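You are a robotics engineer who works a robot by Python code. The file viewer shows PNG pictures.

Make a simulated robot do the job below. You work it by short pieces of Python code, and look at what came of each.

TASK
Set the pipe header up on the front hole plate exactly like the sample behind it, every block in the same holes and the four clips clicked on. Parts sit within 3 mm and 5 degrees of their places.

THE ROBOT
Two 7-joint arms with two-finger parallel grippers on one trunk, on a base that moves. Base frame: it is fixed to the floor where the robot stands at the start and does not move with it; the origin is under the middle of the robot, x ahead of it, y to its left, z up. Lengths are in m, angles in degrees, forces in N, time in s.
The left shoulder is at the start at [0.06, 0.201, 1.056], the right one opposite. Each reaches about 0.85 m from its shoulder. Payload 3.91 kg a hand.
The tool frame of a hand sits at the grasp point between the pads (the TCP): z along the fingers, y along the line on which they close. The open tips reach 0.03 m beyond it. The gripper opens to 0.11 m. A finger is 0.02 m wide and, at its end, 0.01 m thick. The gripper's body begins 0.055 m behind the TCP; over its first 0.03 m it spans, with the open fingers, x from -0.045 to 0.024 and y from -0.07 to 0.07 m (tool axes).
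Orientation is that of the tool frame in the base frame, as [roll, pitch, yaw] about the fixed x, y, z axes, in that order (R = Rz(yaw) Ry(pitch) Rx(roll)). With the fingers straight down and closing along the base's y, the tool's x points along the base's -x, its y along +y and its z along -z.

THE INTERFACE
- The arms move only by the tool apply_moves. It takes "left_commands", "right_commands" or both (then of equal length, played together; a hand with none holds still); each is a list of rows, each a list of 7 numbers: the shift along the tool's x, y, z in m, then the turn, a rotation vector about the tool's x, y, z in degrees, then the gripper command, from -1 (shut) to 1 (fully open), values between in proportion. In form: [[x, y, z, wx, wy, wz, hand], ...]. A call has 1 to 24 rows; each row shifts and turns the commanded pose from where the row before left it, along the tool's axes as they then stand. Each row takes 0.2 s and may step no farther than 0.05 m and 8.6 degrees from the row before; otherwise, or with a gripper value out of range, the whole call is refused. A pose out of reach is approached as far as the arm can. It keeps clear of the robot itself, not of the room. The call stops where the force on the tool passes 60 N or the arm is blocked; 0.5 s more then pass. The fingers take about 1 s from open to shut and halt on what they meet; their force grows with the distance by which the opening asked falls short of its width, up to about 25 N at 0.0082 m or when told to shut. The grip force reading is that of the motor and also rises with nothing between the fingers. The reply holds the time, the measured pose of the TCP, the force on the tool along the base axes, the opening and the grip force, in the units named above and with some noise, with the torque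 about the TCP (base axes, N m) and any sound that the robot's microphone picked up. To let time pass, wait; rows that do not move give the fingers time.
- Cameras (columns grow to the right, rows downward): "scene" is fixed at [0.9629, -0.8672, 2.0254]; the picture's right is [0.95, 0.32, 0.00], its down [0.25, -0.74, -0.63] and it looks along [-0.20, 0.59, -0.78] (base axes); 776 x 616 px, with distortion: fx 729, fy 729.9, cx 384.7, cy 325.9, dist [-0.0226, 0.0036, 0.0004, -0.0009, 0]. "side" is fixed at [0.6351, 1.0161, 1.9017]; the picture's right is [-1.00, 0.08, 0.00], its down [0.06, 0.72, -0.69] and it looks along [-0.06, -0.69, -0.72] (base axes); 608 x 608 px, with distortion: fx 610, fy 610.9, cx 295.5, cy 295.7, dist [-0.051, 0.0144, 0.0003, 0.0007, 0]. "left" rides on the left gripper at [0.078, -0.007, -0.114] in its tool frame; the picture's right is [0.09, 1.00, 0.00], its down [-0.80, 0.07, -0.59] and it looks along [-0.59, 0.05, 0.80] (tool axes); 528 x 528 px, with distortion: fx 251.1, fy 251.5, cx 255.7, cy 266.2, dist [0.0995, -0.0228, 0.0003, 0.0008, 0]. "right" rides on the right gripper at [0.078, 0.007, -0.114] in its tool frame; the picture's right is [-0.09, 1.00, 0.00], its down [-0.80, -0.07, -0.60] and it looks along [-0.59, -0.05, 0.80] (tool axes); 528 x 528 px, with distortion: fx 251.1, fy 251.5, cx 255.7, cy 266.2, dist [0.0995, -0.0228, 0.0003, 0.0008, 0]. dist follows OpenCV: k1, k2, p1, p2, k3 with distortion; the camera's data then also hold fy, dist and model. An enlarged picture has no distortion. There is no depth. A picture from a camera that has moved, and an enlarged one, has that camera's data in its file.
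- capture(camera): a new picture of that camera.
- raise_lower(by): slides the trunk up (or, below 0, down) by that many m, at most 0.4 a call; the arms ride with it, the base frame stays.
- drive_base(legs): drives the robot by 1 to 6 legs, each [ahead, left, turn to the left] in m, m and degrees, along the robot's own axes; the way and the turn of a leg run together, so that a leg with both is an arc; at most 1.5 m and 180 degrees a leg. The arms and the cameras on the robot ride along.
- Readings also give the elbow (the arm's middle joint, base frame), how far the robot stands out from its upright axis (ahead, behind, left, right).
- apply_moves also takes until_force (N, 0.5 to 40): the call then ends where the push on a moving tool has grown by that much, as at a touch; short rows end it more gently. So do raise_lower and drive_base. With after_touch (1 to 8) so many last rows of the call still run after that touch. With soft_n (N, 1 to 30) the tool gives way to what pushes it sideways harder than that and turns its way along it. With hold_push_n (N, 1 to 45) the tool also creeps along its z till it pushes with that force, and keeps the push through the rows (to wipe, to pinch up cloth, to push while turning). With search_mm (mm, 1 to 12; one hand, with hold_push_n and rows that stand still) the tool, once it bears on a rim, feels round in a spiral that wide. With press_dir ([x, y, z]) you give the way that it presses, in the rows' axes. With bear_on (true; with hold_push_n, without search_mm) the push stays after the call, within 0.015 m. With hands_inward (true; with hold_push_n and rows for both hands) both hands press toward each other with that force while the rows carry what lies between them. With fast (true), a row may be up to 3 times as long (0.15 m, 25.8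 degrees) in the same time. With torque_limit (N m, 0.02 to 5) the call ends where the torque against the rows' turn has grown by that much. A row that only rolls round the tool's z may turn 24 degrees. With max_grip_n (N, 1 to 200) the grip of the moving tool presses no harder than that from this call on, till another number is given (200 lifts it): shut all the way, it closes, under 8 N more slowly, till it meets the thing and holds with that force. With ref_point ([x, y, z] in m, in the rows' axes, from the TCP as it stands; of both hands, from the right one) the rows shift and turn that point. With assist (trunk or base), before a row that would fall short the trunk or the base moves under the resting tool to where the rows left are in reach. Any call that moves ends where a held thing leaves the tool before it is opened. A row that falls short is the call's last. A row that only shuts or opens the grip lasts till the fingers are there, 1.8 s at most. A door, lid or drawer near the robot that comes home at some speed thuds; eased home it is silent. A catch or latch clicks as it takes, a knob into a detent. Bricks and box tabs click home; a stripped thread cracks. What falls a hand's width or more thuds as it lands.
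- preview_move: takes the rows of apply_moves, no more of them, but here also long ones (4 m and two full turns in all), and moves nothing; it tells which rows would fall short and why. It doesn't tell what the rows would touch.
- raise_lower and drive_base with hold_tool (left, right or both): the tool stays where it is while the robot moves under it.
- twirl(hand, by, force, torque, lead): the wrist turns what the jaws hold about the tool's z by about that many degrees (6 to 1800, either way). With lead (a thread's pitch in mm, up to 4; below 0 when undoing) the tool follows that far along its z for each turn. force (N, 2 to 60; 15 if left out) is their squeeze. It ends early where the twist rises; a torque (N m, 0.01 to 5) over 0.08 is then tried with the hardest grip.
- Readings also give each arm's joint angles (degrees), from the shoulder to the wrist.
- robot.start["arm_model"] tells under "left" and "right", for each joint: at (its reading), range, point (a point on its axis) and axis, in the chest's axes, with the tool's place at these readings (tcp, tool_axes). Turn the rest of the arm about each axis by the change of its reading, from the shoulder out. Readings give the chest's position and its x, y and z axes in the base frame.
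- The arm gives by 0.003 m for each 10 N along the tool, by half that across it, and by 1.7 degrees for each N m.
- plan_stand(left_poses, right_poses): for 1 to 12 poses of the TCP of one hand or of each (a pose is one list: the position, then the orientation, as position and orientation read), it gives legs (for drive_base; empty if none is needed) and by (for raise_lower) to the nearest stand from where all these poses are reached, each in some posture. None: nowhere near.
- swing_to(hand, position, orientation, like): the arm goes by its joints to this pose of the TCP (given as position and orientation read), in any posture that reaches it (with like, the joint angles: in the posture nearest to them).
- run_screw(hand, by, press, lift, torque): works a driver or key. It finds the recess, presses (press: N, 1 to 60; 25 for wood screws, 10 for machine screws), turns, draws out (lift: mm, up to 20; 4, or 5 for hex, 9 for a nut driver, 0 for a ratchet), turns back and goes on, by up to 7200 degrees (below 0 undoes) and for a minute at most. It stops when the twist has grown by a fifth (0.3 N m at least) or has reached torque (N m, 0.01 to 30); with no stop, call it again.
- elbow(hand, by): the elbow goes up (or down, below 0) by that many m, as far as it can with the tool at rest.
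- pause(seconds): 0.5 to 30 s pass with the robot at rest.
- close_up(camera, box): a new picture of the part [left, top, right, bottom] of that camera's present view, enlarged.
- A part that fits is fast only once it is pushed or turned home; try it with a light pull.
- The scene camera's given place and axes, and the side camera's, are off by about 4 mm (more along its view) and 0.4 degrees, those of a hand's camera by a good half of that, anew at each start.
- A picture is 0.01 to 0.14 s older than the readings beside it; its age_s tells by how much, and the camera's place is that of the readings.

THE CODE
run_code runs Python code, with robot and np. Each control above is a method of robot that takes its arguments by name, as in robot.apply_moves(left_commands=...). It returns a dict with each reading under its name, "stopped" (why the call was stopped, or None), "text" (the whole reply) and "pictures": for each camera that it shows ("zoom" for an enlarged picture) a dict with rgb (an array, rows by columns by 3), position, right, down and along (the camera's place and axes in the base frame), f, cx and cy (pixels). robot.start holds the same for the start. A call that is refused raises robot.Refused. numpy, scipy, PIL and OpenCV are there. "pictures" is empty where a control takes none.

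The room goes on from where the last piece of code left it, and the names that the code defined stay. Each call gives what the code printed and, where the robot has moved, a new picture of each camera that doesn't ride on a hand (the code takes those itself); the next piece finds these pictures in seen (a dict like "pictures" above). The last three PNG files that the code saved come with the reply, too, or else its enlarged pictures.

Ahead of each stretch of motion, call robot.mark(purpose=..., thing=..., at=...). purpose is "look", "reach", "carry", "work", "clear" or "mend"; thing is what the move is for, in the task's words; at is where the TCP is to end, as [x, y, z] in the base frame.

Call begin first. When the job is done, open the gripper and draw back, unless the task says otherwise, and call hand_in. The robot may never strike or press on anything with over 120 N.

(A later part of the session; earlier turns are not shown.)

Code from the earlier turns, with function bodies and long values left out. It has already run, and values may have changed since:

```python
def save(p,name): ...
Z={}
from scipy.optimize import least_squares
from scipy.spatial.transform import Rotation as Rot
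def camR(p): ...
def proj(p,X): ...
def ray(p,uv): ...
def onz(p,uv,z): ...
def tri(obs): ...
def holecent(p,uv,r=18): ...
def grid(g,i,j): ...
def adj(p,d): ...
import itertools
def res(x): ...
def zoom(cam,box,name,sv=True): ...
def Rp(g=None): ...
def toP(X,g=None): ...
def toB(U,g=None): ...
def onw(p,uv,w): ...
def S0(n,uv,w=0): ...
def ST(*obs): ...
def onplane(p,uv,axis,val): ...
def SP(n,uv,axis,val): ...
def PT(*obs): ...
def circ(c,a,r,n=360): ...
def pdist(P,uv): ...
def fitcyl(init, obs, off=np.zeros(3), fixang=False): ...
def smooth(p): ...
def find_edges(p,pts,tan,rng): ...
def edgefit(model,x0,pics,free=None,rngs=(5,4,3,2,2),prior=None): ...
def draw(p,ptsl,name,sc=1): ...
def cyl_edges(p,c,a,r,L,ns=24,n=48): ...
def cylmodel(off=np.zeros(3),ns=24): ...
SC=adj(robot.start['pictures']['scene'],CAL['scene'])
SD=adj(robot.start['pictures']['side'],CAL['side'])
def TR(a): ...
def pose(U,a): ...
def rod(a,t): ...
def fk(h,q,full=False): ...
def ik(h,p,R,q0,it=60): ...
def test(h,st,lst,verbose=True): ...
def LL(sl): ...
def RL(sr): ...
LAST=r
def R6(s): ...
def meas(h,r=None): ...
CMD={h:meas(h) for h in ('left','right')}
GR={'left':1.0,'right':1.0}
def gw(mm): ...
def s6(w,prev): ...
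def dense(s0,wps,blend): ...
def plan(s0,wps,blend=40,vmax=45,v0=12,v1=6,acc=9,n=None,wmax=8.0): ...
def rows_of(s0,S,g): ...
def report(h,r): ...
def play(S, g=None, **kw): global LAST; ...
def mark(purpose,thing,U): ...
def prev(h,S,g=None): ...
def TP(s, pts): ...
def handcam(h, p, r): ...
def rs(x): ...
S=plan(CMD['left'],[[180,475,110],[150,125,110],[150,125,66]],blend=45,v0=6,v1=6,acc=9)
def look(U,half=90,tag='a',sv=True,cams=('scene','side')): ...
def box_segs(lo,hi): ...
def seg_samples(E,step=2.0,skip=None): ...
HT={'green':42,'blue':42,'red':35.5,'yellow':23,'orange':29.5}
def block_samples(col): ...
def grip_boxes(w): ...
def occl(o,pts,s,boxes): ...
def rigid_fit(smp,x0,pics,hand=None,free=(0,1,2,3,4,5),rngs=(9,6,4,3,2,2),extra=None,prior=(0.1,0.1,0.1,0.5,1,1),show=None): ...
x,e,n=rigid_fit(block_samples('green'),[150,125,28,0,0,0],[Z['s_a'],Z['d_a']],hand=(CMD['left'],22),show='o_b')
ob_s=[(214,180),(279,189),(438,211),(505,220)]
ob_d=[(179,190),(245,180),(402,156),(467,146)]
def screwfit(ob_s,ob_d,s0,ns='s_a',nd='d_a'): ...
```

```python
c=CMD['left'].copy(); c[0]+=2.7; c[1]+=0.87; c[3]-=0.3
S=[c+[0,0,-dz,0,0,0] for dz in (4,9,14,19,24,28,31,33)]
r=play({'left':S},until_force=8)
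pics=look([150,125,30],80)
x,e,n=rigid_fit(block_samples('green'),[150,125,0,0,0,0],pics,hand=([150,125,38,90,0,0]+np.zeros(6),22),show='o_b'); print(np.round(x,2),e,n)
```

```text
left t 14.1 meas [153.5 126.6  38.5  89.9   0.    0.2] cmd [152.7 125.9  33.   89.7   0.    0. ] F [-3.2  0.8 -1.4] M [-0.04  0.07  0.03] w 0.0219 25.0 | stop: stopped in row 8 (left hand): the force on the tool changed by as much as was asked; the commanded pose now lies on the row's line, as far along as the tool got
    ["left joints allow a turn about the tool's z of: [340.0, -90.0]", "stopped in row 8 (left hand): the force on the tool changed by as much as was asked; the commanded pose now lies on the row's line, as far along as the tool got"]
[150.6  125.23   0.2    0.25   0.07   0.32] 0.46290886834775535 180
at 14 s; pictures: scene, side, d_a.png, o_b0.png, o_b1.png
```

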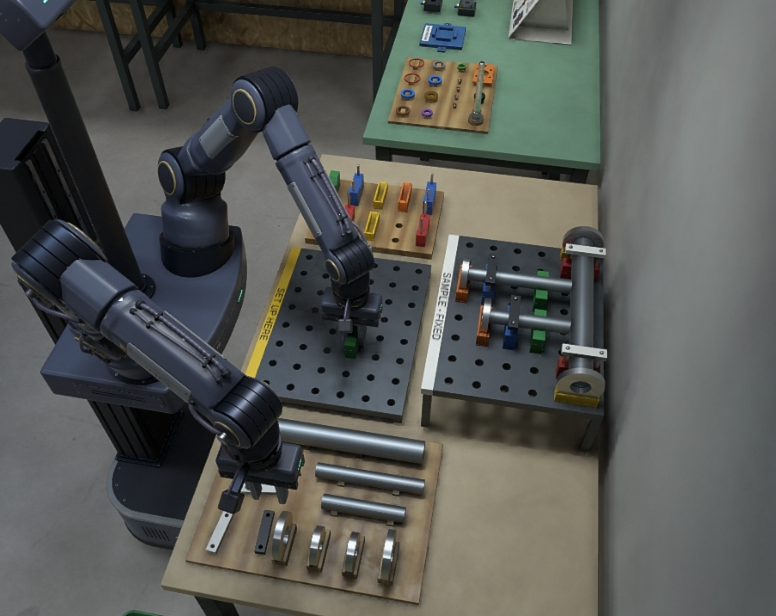

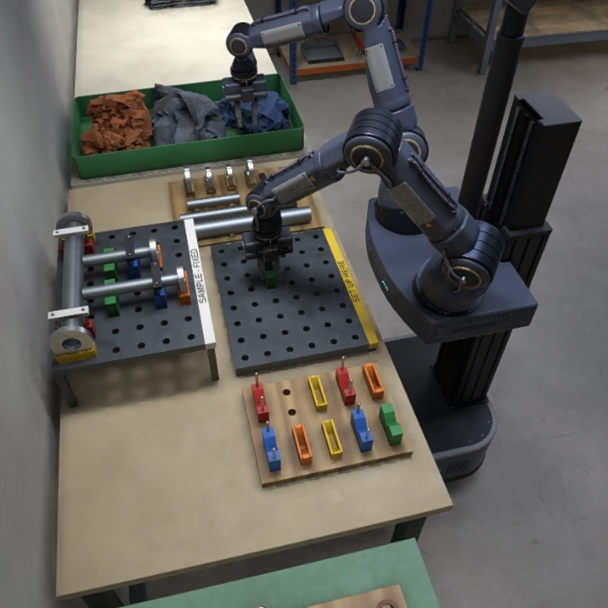

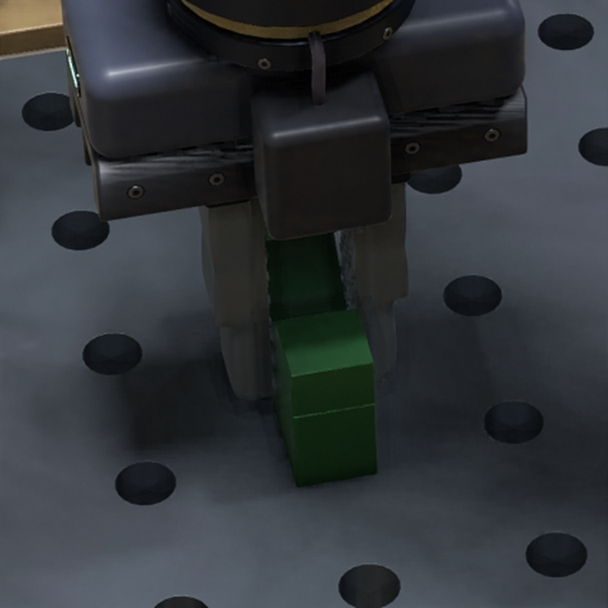

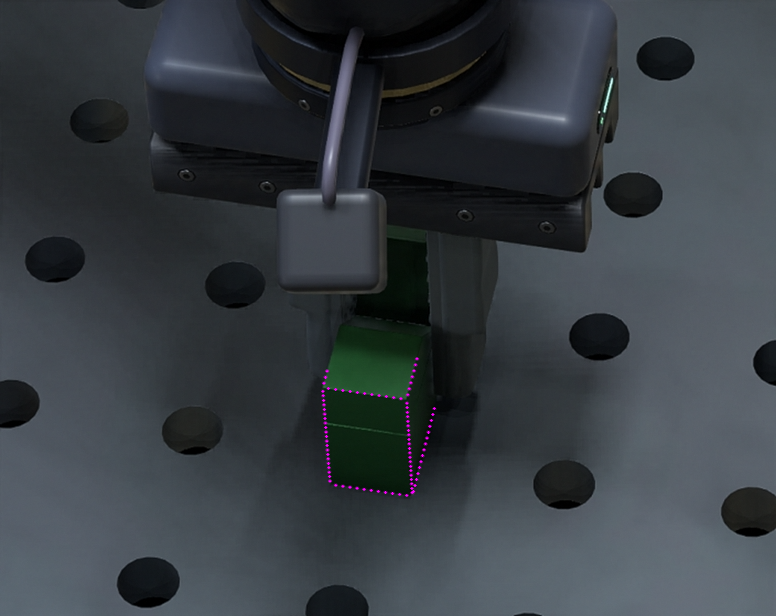

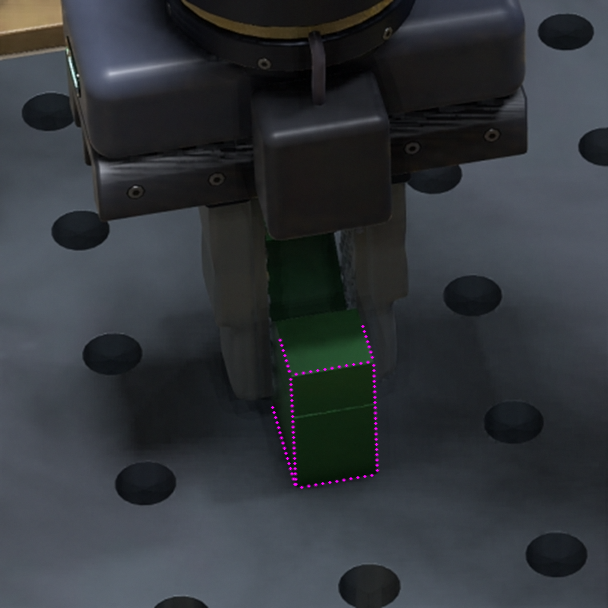

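```python
BIAS={'left':lambda u,v: np.array([-2.0*(475-v)/350,-0.4,0.3]),'right':lambda u,v: np.zeros(3)}
YAW={'left':-0.3,'right':0.0}
def C6(h,u,v,w,a):  # true target -> command
    return list(np.array([u,v,w],float)-BIAS[h](u,v))+[a+YAW[h],0,0]
def rebase_z(h,zb=0.6):
    CMD[h][2]=meas(h)[2]-zb
def Fp(h,r=None): return np.array((r or LAST)[h+'_ft_force'])@Rp()
def release(h,mm,thing):
    mark('clear',thing,CMD[h]); return play({h:[CMD[h].copy()]},{h:gw(mm)})
def goto_grasp(h,thing,u,v,w,a,hz,opening,up=None,blend=45):
    c=CMD[h]; t=C6(h,u,v,w,a)
    wps=[[c[0],c[1],hz],t[:2]+[hz]+t[3:],t]
    S=plan(c,wps,blend=blend,v0=10,v1=4,acc=9)
    g=[GR[h] if (k<3) else gw(opening) for k in range(len(S))]
    mark('reach',thing,[u,v,w]); return play({h:S},{h:g})
def grip(h,**kw): return play({h:[CMD[h].copy()]},{h:-1},**kw)
def carry(h,thing,u,v,w,a,hz,wend,blend=45,via=None):
    c=CMD[h].copy(); F=Fp(h); c[:2]+=np.where(np.abs(F[:2])>2,F[:2]*0.15,0); t=C6(h,u,v,w,a)
    wps=[[c[0],c[1],CMD[h][2]+6],[c[0],c[1],hz]]+(via or [])+[t[:2]+[hz]+t[3:],t]
    S=plan(CMD[h],wps,blend=[2]+[blend]*(len(wps)-2),v0=6,v1=5,acc=9)
    mark('carry',thing,[u,v,wend]); return play({h:S})
rebase_z('left')
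release('left',36,'green block')
goto_grasp('left','green block',0,585,26,90,135,36)
r=grip('left')
look([0,585,30],90)
```

```text
left t 14.8 meas [154.  126.2  38.2  89.4  -0.2  -0.2] cmd [152.7 125.9  37.9  89.7   0.    0. ] F [-0.  -0.7  0.8] M [ 0.03  0.02 -0.02] w 0.0361 0.0 | stop: None
    ["left joints allow a turn about the tool's z of: [340.0, -90.0]"]
left t 19.8 meas [  0.8 586.8  24.5  89.4  -0.1  -0.2] cmd [ -0.6 585.4  25.7  89.7   0.    0. ] F [-0.1 -0.1  0.5] M [-0.03 -0.02 -0.01] w 0.0361 0.1 | stop: None
    ["left joints allow a turn about the tool's z of: [250.0, -180.0]"]
left t 20.8 meas [  0.3 586.7  25.6  89.5  -0.1  -0.3] cmd [ -0.6 585.4  25.7  89.7   0.    0. ] F [2.9 0.2 0. ] M [-0.03 -0.1   0.05] w 0.0216 24.9 | stop: None
    ["left joints allow a turn about the tool's z of: [250.0, -180.0]"]
at 21 s; pictures: scene, side, s_a.png, d_a.png
```

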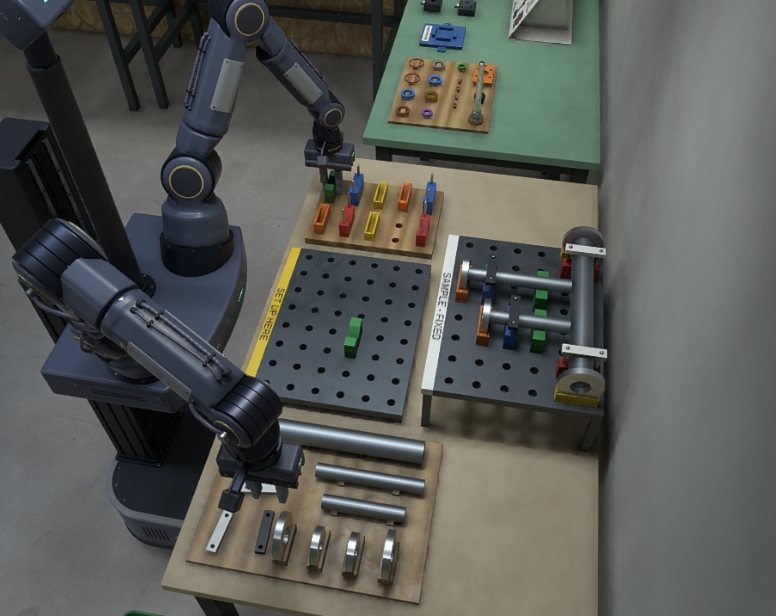

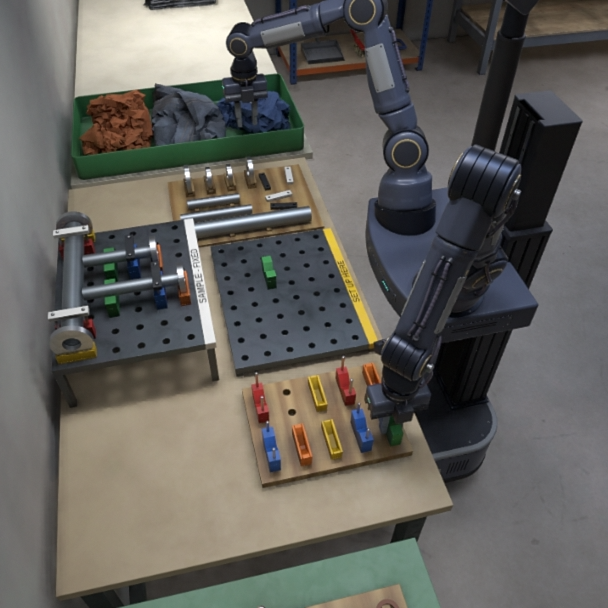

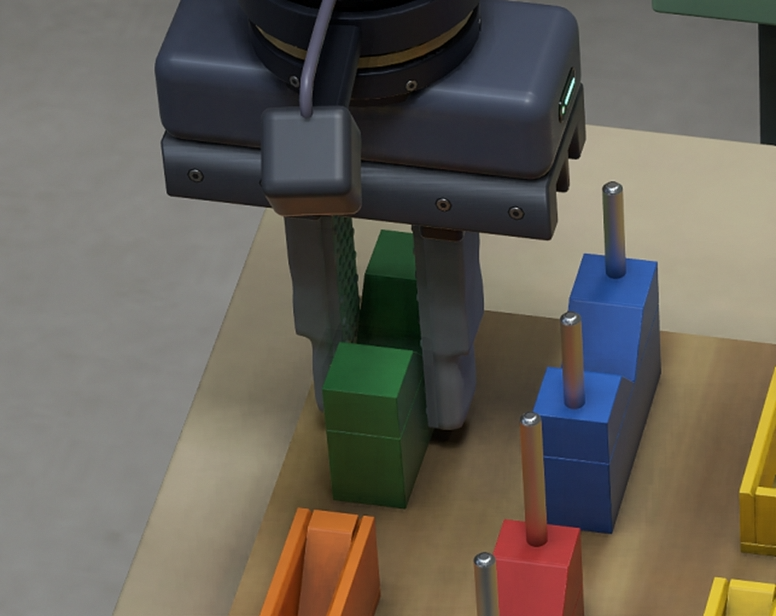

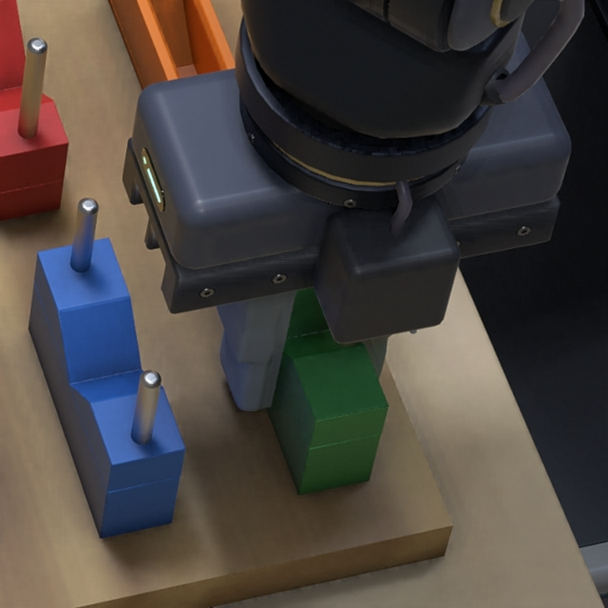

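```python
def hover_fit(h,col,u,v,ang,gz=38,w0=None,show='o_b'):
    w0=CMD[h][2]-gz if w0 is None else w0
    pics=look([u,v,w0+20],80,sv=False)
    hs=CMD[h].copy(); hs[:3]=[u,v,w0+gz]
    x,e,n=rigid_fit(block_samples(col),[u,v,w0,ang,0,0],pics,hand=(hs,22),show=show); print('fit',np.round(x,2),round(e,2),n)
    return x,e,n
def insert(h,x,u,v,ang,w=0,force=8,over=4,gain=0.85):
    c=CMD[h].copy(); c[0]+=gain*(u-x[0]); c[1]+=gain*(v-x[1]); c[3]+=gain*(ang-x[3])
    D=x[2]-w+over; n=int(np.ceil((D-3)/5)); dz=np.r_[3,np.linspace(3,D,n+1)[1:]]
    r=play({h:[c+[0,0,-d,0,0,0] for d in dz]},until_force=force)
    if r['stopped']: rebase_z(h)
    return r
r=carry('left','green block',150,225,63,90,150,38)
x,e,n=hover_fit('left','green',150,225,0)
```

```text
left t 24.8 meas [152.8 226.7  61.7  89.4  -0.2  -0.1] cmd [151.4 225.4  62.7  89.7   0.    0. ] F [-0.   0.6 -2.4] M [-0.01  0.01  0.01] w 0.0216 25.2 | stop: None
    ["left joints allow a turn about the tool's z of: [330.0, -110.0]"]
fit [150.85 225.1   24.85  -0.33  -0.19   0.56] 0.28 159
at 25 s; pictures: scene, side, o_b0.png, o_b1.png
```

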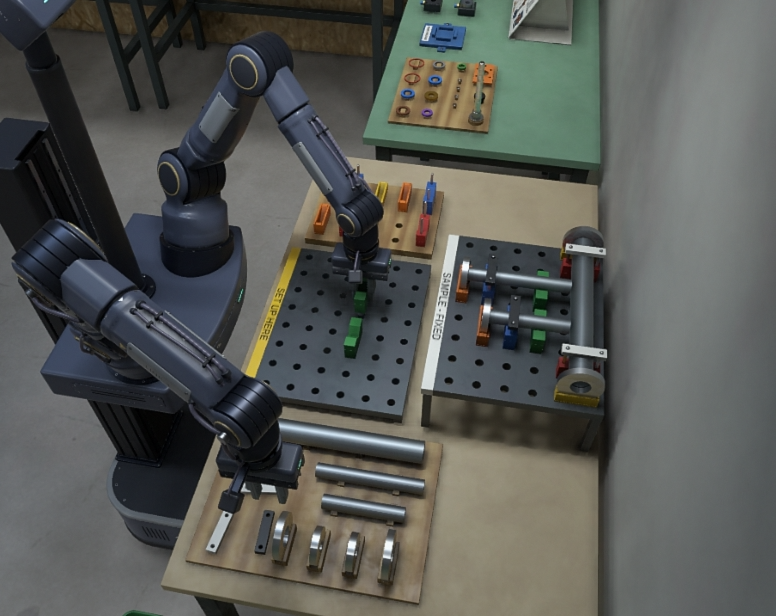

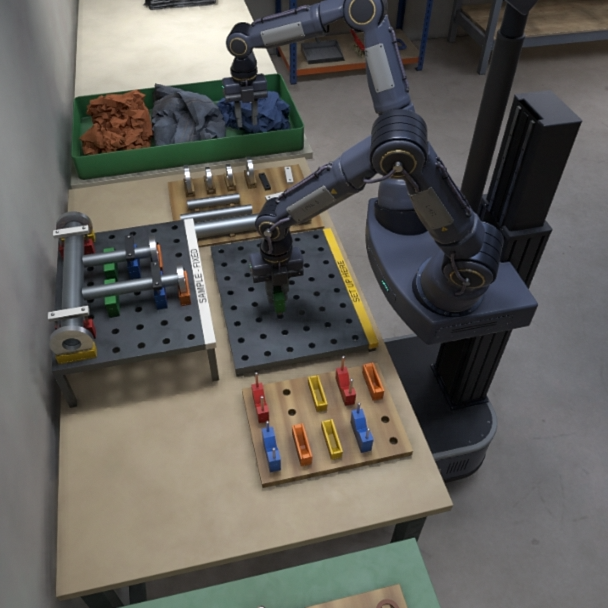

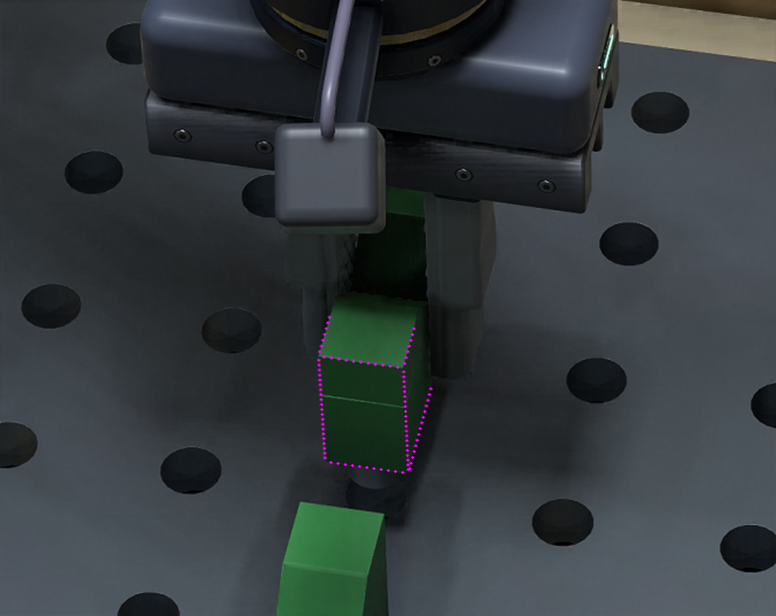

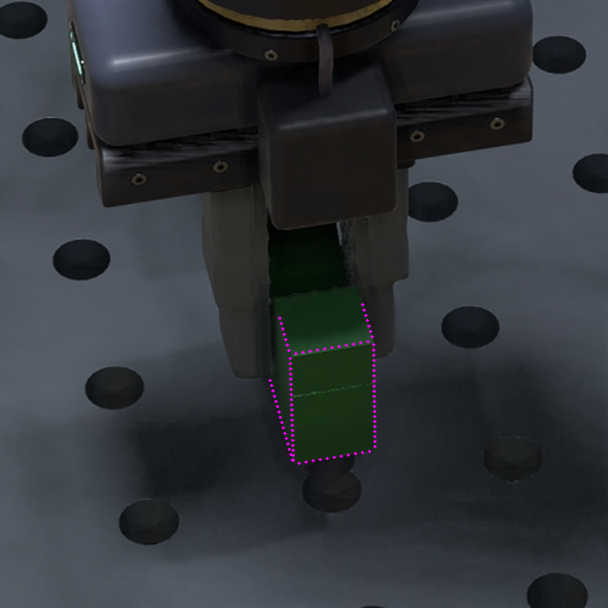

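```python
def seat(h,col,thing,x,u,v,ang,opening=36):
    r=insert(h,x,u,v,ang)
    y,e,n=hover_fit(h,col,u,v,ang,w0=0,show='o_c')
    ok=abs(y[2])<1.0 and np.hypot(y[0]-u,y[1]-v)<1.6 and r['stopped'] is not None and CMD[h][2]<40.5
    print('seated',ok)
    if ok: release(h,opening,thing)
    return ok
BIAS['left']=lambda u,v: np.array([-0.6,-0.4,0.3]); YAW['left']=0.0
if seat('left','green','green block',x,150,225,0):
    goto_grasp('left','red block',240,475,26,90,130,36)
    r=grip('left')
    look([240,475,30],90,cams=('scene',))
```

```text
left t 27.0 meas [153.  226.5  37.3  90.   -0.2  -0. ] cmd [150.7 225.3  33.9  90.    0.    0. ] F [0.9 3.3 0.4] M [ 0.05 -0.02  0.  ] w 0.0216 24.4 | stop: stopped in row 7 (left hand): the force on the tool changed by as much as was asked; the commanded pose now lies on the row's line, as far along as the tool got
    ["left joints allow a turn about the tool's z of: [330.0, -110.0]", "stopped in row 7 (left hand): the force on the tool changed by as much as was asked; the commanded pose now lies on the row's line, as far along as the tool got"]
fit [149.63 225.25  -0.45   0.08  -0.01   0.36] 0.27 155
seated True
left t 28.4 meas [152.5 226.5  37.1  90.   -0.3  -0. ] cmd [150.7 225.3  36.7  90.    0.    0. ] F [-0.6  0.4 -0.3] M [ 0.03  0.02 -0.04] w 0.0358 0.0 | stop: None
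    ["left joints allow a turn about the tool's z of: [330.0, -110.0]"]
left t 31.7 meas [242.9 474.3  25.   90.   -0.2  -0. ] cmd [240.6 475.4  25.7  90.    0.    0. ] F [ 0.  -0.4 -0.2] M [-0.01  0.03  0.01] w 0.0358 0.0 | stop: None
    ["left joints allow a turn about the tool's z of: [280.0, -130.0]"]
left t 33.4 meas [242.6 474.2  25.5  90.    0.2   0. ] cmd [240.6 475.4  25.7  90.    0.    0. ] F [-0.8  0.7 -0.2] M [ 0.02 -0.    0.  ] w 0.0219 24.7 | stop: None
    ["left joints allow a turn about the tool's z of: [280.0, -130.0]"]
at 33 s; pictures: scene, side, o_c0.png, o_c1.png, s_a.png
```

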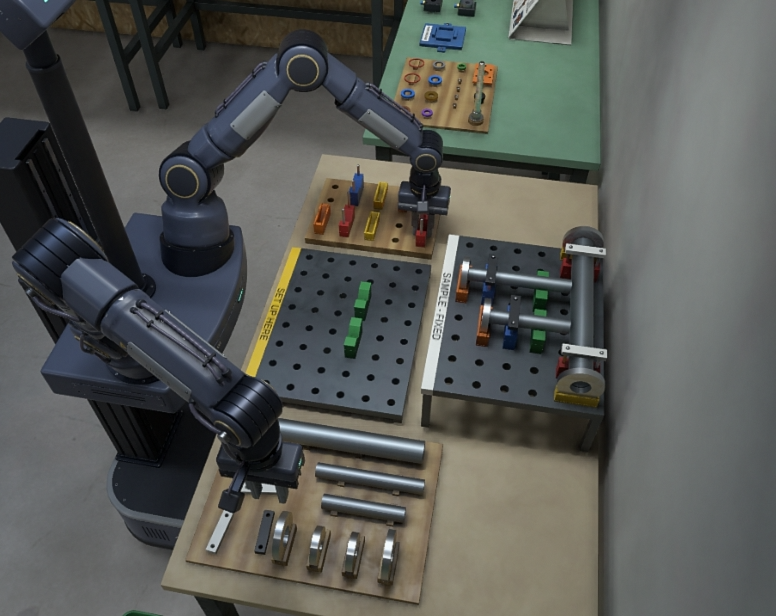

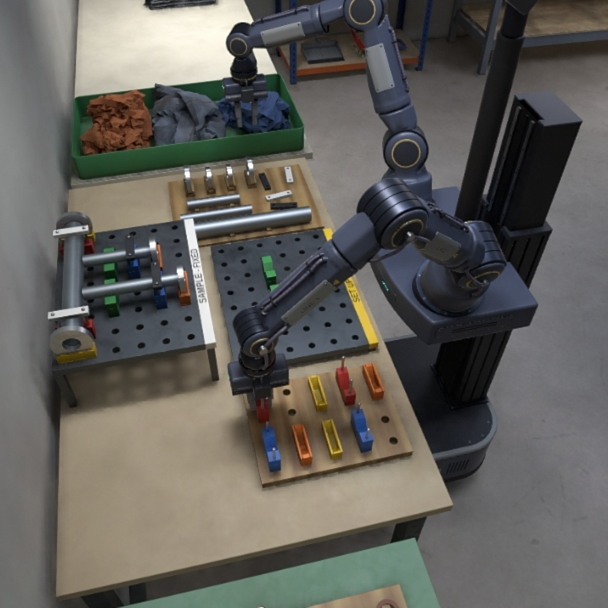

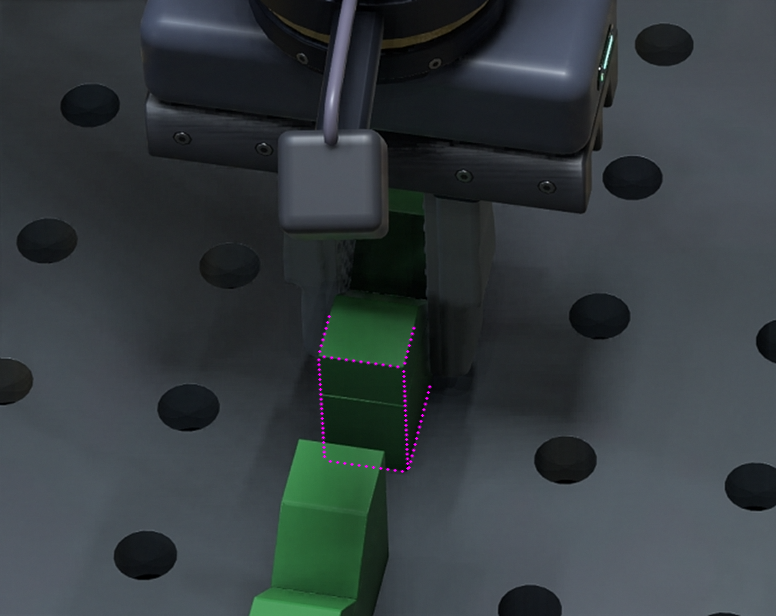

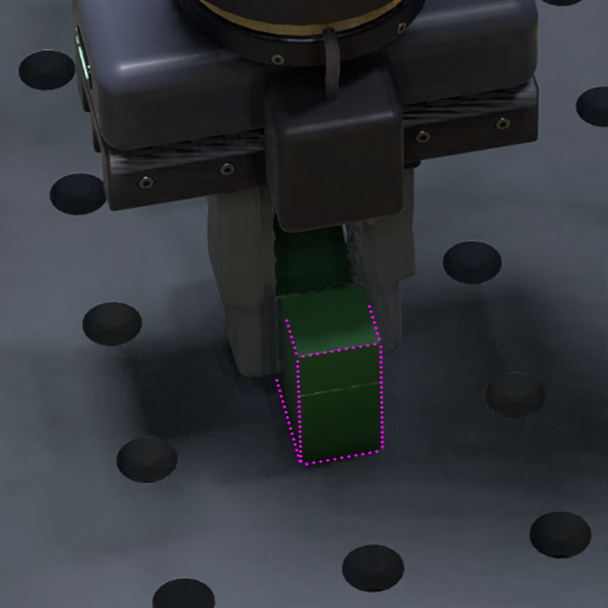

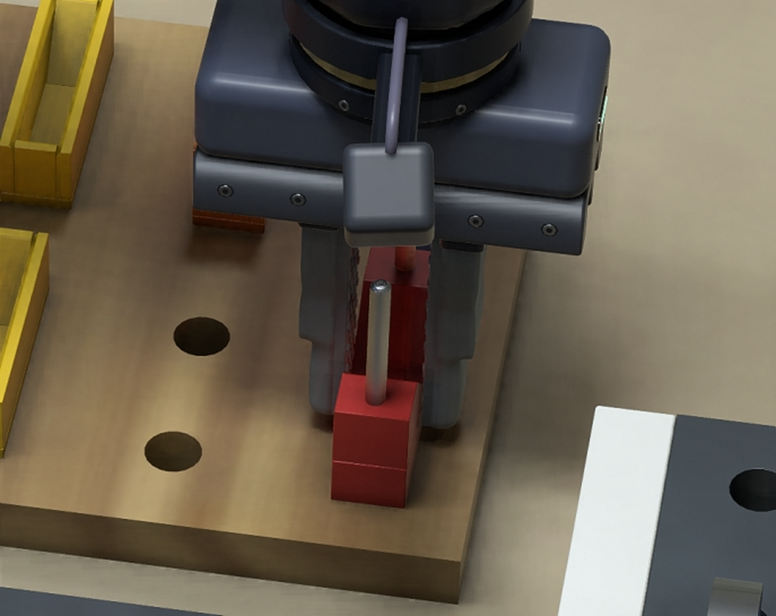

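```python
r=carry('left','red block',225,50,63,0,120,38)
x,e,n=hover_fit('left','red',225,50,-90)
```

```text
left t 38.1 meas [225.3  50.1  63.8  -0.1  -0.1  -0. ] cmd [225.6  50.4  62.7   0.    0.    0. ] F [-0.8  0.8 -2.7] M [-0.02  0.01 -0.01] w 0.0219 25.1 | stop: None
    ["left joints allow a turn about the tool's z of: [230.0, -160.0]"]
fit [223.58  49.76  26.92 -90.    -0.24   0.23] 0.25 226
at 38 s; pictures: scene, side, o_b0.png, o_b1.png
```

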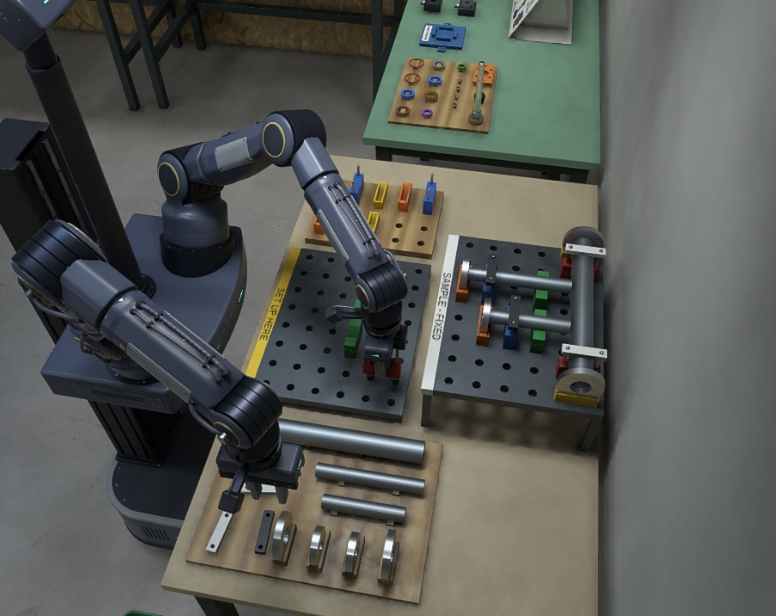

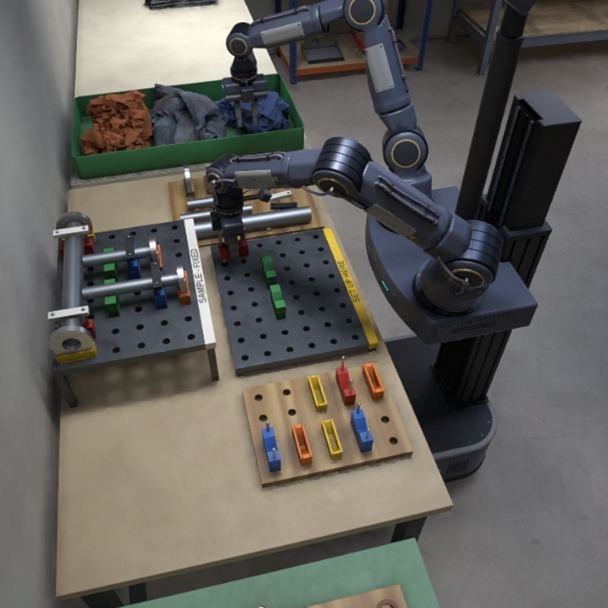

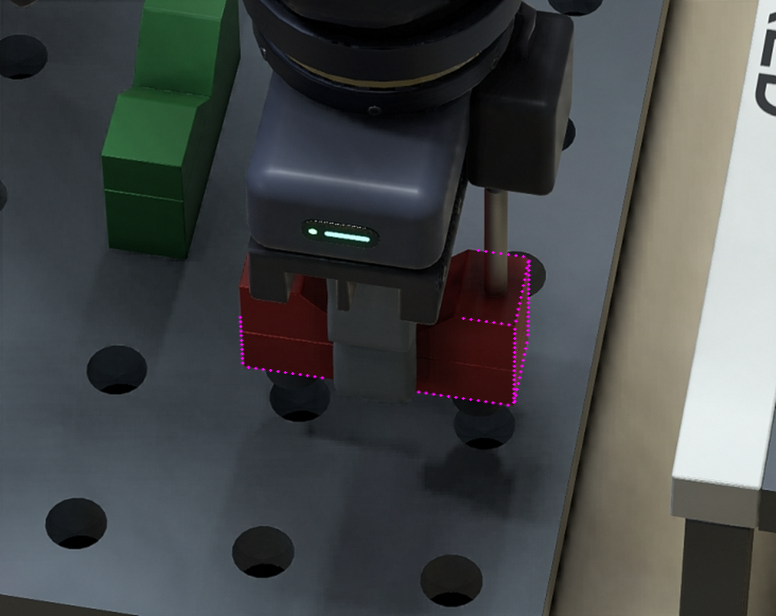

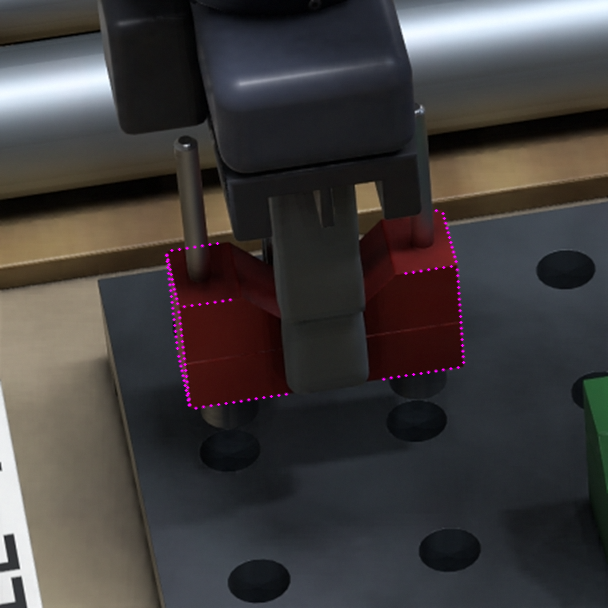

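```python
def fetch(h,col,thing,src,dst,ad,hz1,hz2,opening=36):
    r=goto_grasp(h,thing,src[0],src[1],26,90,hz1,opening)
    if r['stopped'] or np.abs(Fp(h)).max()>4: print('check!'); return None
    r=grip(h)
    if not 0.0205<r[h+'_gripper_width']<0.0235 or np.abs(Fp(h)).max()>12: print('check grip!'); return None
    r=carry(h,thing,dst[0],dst[1],62,ad,hz2,38)
    if r['stopped']: return None
    return hover_fit(h,col,dst[0],dst[1],ad-90)[0]
if seat('left','red','red block',x,225,50,-90):
    x=fetch('left','yellow','yellow block',(120,475),(225,0),0,150,160)
```

```text
left t 40.2 meas [227.2  49.2  38.3  -0.1   0.   -0. ] cmd [226.8  50.6  31.8   0.    0.    0. ] F [ 0.3 -0.3  0.3] M [-0.02 -0.02  0.02] w 0.0219 24.7 | stop: stopped in row 7 (left hand): the force on the tool changed by as much as was asked; the commanded pose now lies on the row's line, as far along as the tool got
    ["left joints allow a turn about the tool's z of: [230.0, -160.0]", "stopped in row 7 (left hand): the force on the tool changed by as much as was asked; the commanded pose now lies on the row's line, as far along as the tool got"]
fit [224.55  49.68   0.23 -89.98   0.01   0.02] 0.26 224
seated True
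left t 41.0 meas [226.8  49.   38.5  -0.    0.1   0.1] cmd [226.8  50.6  37.7   0.    0.    0. ] F [ 0.9 -0.5 -0.4] M [-0.03  0.02  0.  ] w 0.036 0.1 | stop: None
    ["left joints allow a turn about the tool's z of: [230.0, -160.0]"]
left t 46.2 meas [124.6 475.8  24.6  89.7   0.3  -0.2] cmd [120.6 475.4  25.7  90.    0.    0. ] F [ 0.2 -0.2  0.4] M [-0.01 -0.01 -0.02] w 0.036 0.1 | stop: None
    ["left joints allow a turn about the tool's z of: [290.0, -150.0]"]
left t 46.9 meas [124.4 476.3  25.1  89.7   0.2  -0.1] cmd [120.6 475.4  25.7  90.    0.    0. ] F [-0.4  0.4 -0.2] M [0.06 0.01 0.01] w 0.022 25.3 | stop: None
    ["left joints allow a turn about the tool's z of: [290.0, -150.0]"]
left t 52.2 meas [226.    0.5  63.2  -0.2  -0.1   0. ] cmd [225.6   0.4  61.7   0.    0.    0. ] F [-0.4 -1.3 -0.8] M [ 0.02 -0.04 -0.02] w 0.022 25.0 | stop: None
    ["left joints allow a turn about the tool's z of: [230.0, -140.0]"]
fit [223.79   0.84  24.43 -90.16  -0.01   0.32] 0.26 187
at 52 s; pictures: scene, side, o_c1.png, o_b0.png, o_b1.png
```

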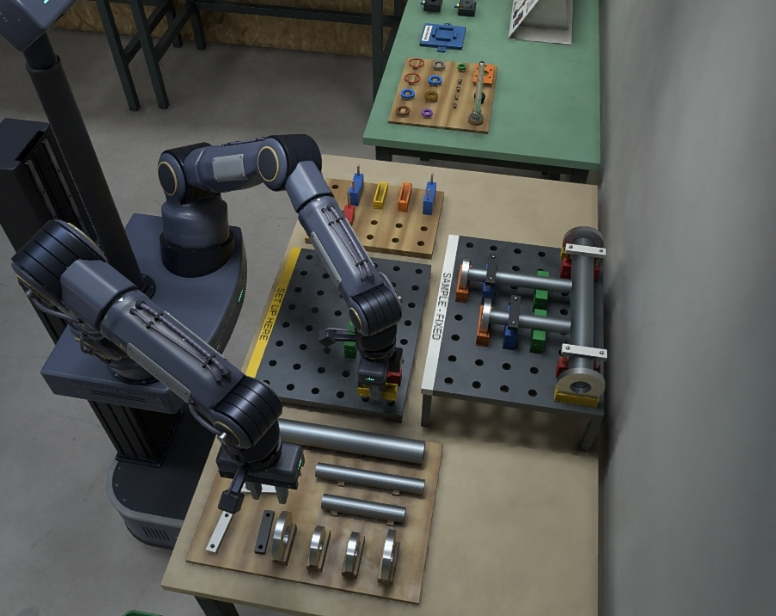

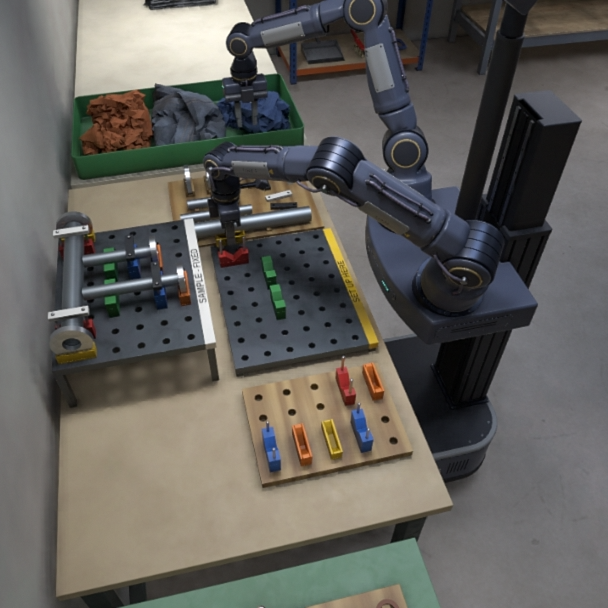

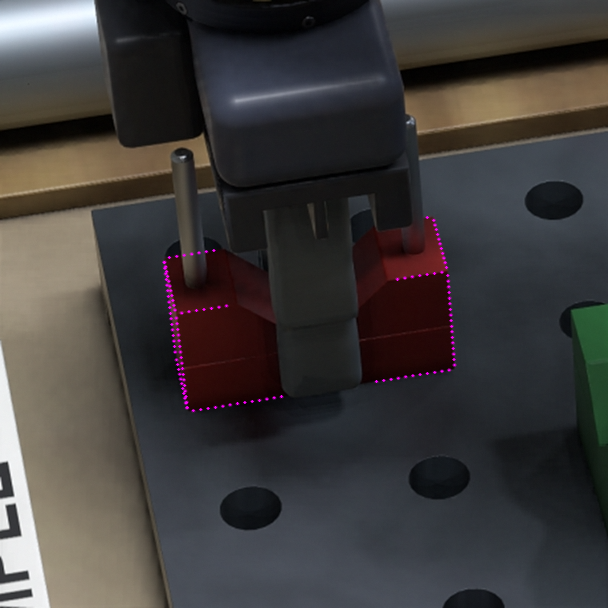

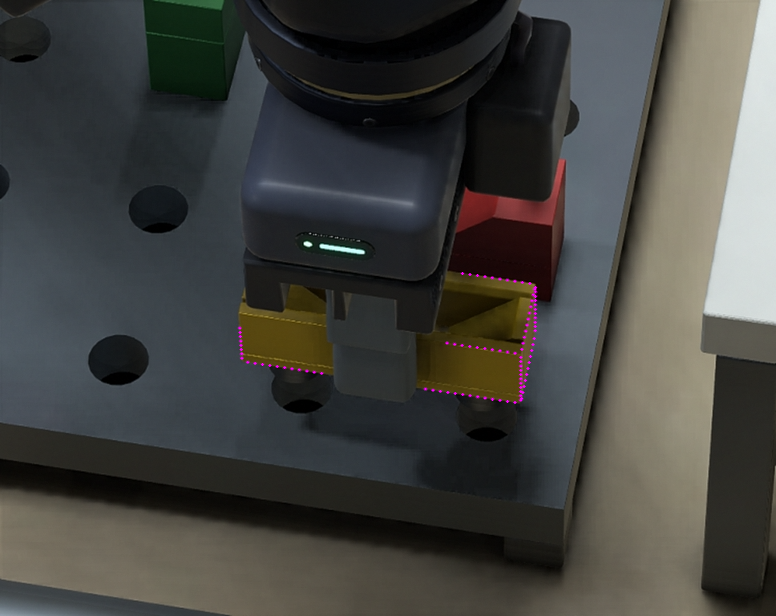

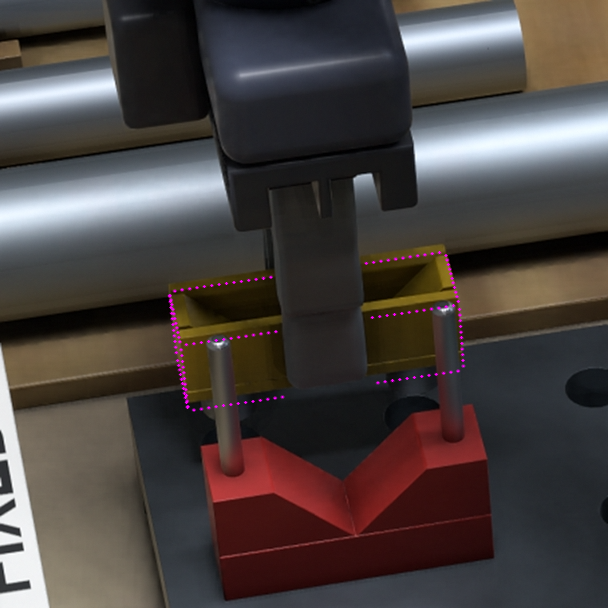

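```python
_gg={}
def grads(p):
    key=id(p['rgb'])
    if key not in _gg:
        im=smooth(p); _gg[key]=(p['rgb'],np.gradient(im,axis=1),np.gradient(im,axis=0))
    return _gg[key][1:]
def edge_score(p,pts,tan,shifts,cap=8):
    gx,gy=grads(p); H,W=gx.shape[:2]
    uv=proj(p,toB(pts)); t=proj(p,toB(pts+tan*0.3))-uv; t/=np.linalg.norm(t,axis=1)[:,None]+1e-9; nr=np.stack([-t[:,1],t[:,0]],1)
    J=np.stack([proj(p,toB(pts+e))-uv for e in np.eye(3)],0)
    Q=uv[None]+np.einsum('sk,knd->snd',shifts,J)
    iu=np.clip(np.round(Q[...,0]).astype(int),0,W-1); iv=np.clip(np.round(Q[...,1]).astype(int),0,H-1)
    g=np.linalg.norm(gx[iv,iu]*nr[None,:,0,None]+gy[iv,iu]*nr[None,:,1,None],axis=2)
    return np.minimum(g,cap).sum(1)
def rigid_fit2(smp,x0,pics,hand=None,R=(4,4,4),st=0.4,**kw):
    P,T,N1,N2=smp; x0=np.array(x0,float); R0=Rot.from_euler('ZYX',x0[3:6],degrees=True).as_matrix()
    sh=np.array(list(itertools.product(*[np.arange(-a,a+1e-6,st) for a in R]))); sc=0
    for p in pics:
        o=toP(p['position']); W=x0[:3]+P@R0.T; d=o-W; d/=np.linalg.norm(d,axis=1)[:,None]
        v=((d*(N1@R0.T)).sum(1)>0.02)|((d*(N2@R0.T)).sum(1)>0.02)
        if hand is not None: v&=~occl(o,W,hand[0],grip_boxes(hand[1]))
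        if v.sum(): sc=sc+edge_score(p,W[v],(T@R0.T)[v],sh)
    k=np.argmax(sc); far=np.linalg.norm(sh-sh[k],axis=1)>1.3
    print('  search best',np.round(sh[k],1),'second',np.round(sh[far][np.argmax(sc[far])],1),'ratio %.2f'%(sc[far].max()/sc[k]))
    x1=x0.copy(); x1[:3]+=sh[k]
    return rigid_fit(smp,x1,pics,hand=hand,rngs=(3,2,2),**kw)
def hover_fit(h,col,u,v,ang,gz=38,w0=None,show='o_b'):
    w0=CMD[h][2]-gz+1 if w0 is None else w0
    pics=look([u,v,w0+20],80,sv=False)
    hs=CMD[h].copy(); hs[:3]=[u,v,w0+gz]
    x,e,n=rigid_fit2(block_samples(col),[u,v,w0,ang,0,0],pics,hand=(hs,22),show=show); print('fit',np.round(x,2),round(e,2),n)
    return x,e,n
x,e,n=hover_fit('left','yellow',225,0,-90)
```

```text
search best [-1.2 -0.4  1.2] second [-1.2  1.2  2.8] ratio 0.92
fit [223.91  -0.43  26.11 -90.09  -0.44   0.1 ] 0.29 234
at 52 s; pictures: o_b0.png, o_b1.png
```

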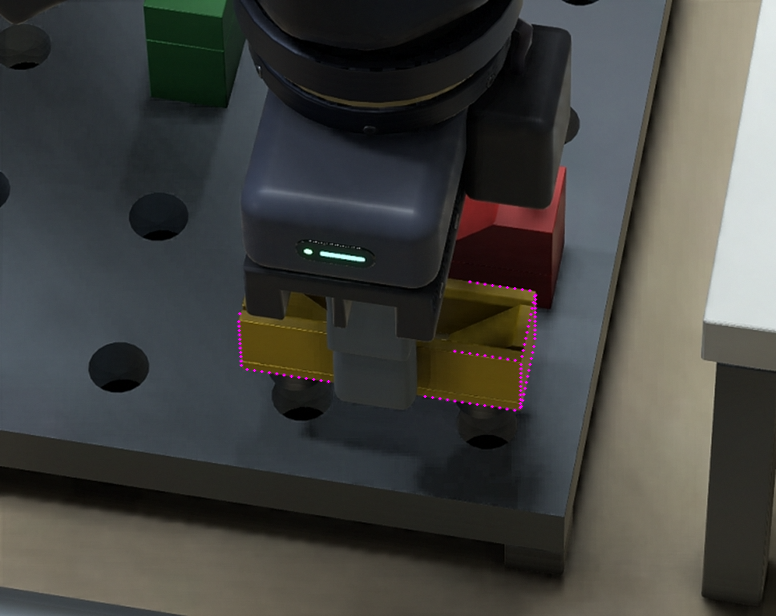

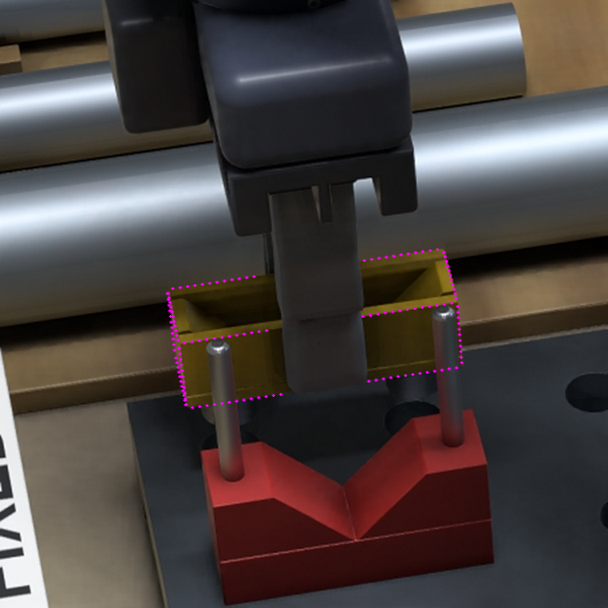

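```python
BIAS['left']=lambda u,v: np.array([-1.0 if v<400 else -0.3,-0.5,0.6])
if seat('left','yellow','yellow block',x,225,0,-90):
    x=fetch('left','yellow','yellow block',(120,585),(225,350),0,155,125)
```

```text
left t 54.4 meas [228.2   2.2  35.6   0.1  -0.3  -0. ] cmd [226.5   0.8  31.6   0.1   0.    0. ] F [ 0.4 -0.4 -0.5] M [-0.01  0.06 -0.03] w 0.022 24.8 | stop: stopped in row 7 (left hand): the force on the tool changed by as much as was asked; the commanded pose now lies on the row's line, as far along as the tool got
    ["left joints allow a turn about the tool's z of: [230.0, -150.0]", "stopped in row 7 (left hand): the force on the tool changed by as much as was asked; the commanded pose now lies on the row's line, as far along as the tool got"]
  search best [ 0.4  0.4 -0. ] second [0.4 2.  1.2] ratio 0.93
fit [225.37   0.42  -0.19 -90.06  -0.21  -0.12] 0.26 187
seated True
left t 55.0 meas [227.1   1.3  37.4   0.1  -0.2   0.1] cmd [226.5   0.8  35.    0.1   0.    0. ] F [-0.4  0.6  0. ] M [0.   0.02 0.02] w 0.0357 0.0 | stop: None
    ["left joints allow a turn about the tool's z of: [230.0, -150.0]"]
left t 60.5 meas [123.  587.5  25.4  89.7   0.    0. ] cmd [120.3 585.5  25.4  90.    0.    0. ] F [-0.5 -0.  -1. ] M [ 0.01  0.01 -0.01] w 0.0357 0.0 | stop: None
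    ["left joints allow a turn about the tool's z of: [270.0, -160.0]"]
left t 61.2 meas [122.9 587.2  25.9  89.7   0.    0. ] cmd [120.3 585.5  25.4  90.    0.    0. ] F [ 0.8 -0.1  0.2] M [0.02 0.02 0.04] w 0.0217 25.2 | stop: None
    ["left joints allow a turn about the tool's z of: [270.0, -160.0]"]
left t 65.2 meas [228.2 350.5  62.6  -0.   -0.1   0.1] cmd [226.  350.5  61.4   0.    0.    0. ] F [-0.2 -0.4 -0.4] M [-0.02  0.02  0.02] w 0.0217 25.2 | stop: None
    ["left joints allow a turn about the tool's z of: [210.0, -210.0]"]
  search best [-0.  -0.  -1.2] second [0.4 1.6 0.4] ratio 0.96
fit [225.22 350.25  23.36 -90.09   0.54   0.17] 0.46 253
at 65 s; pictures: scene, side, o_c1.png, o_b0.png, o_b1.png
```

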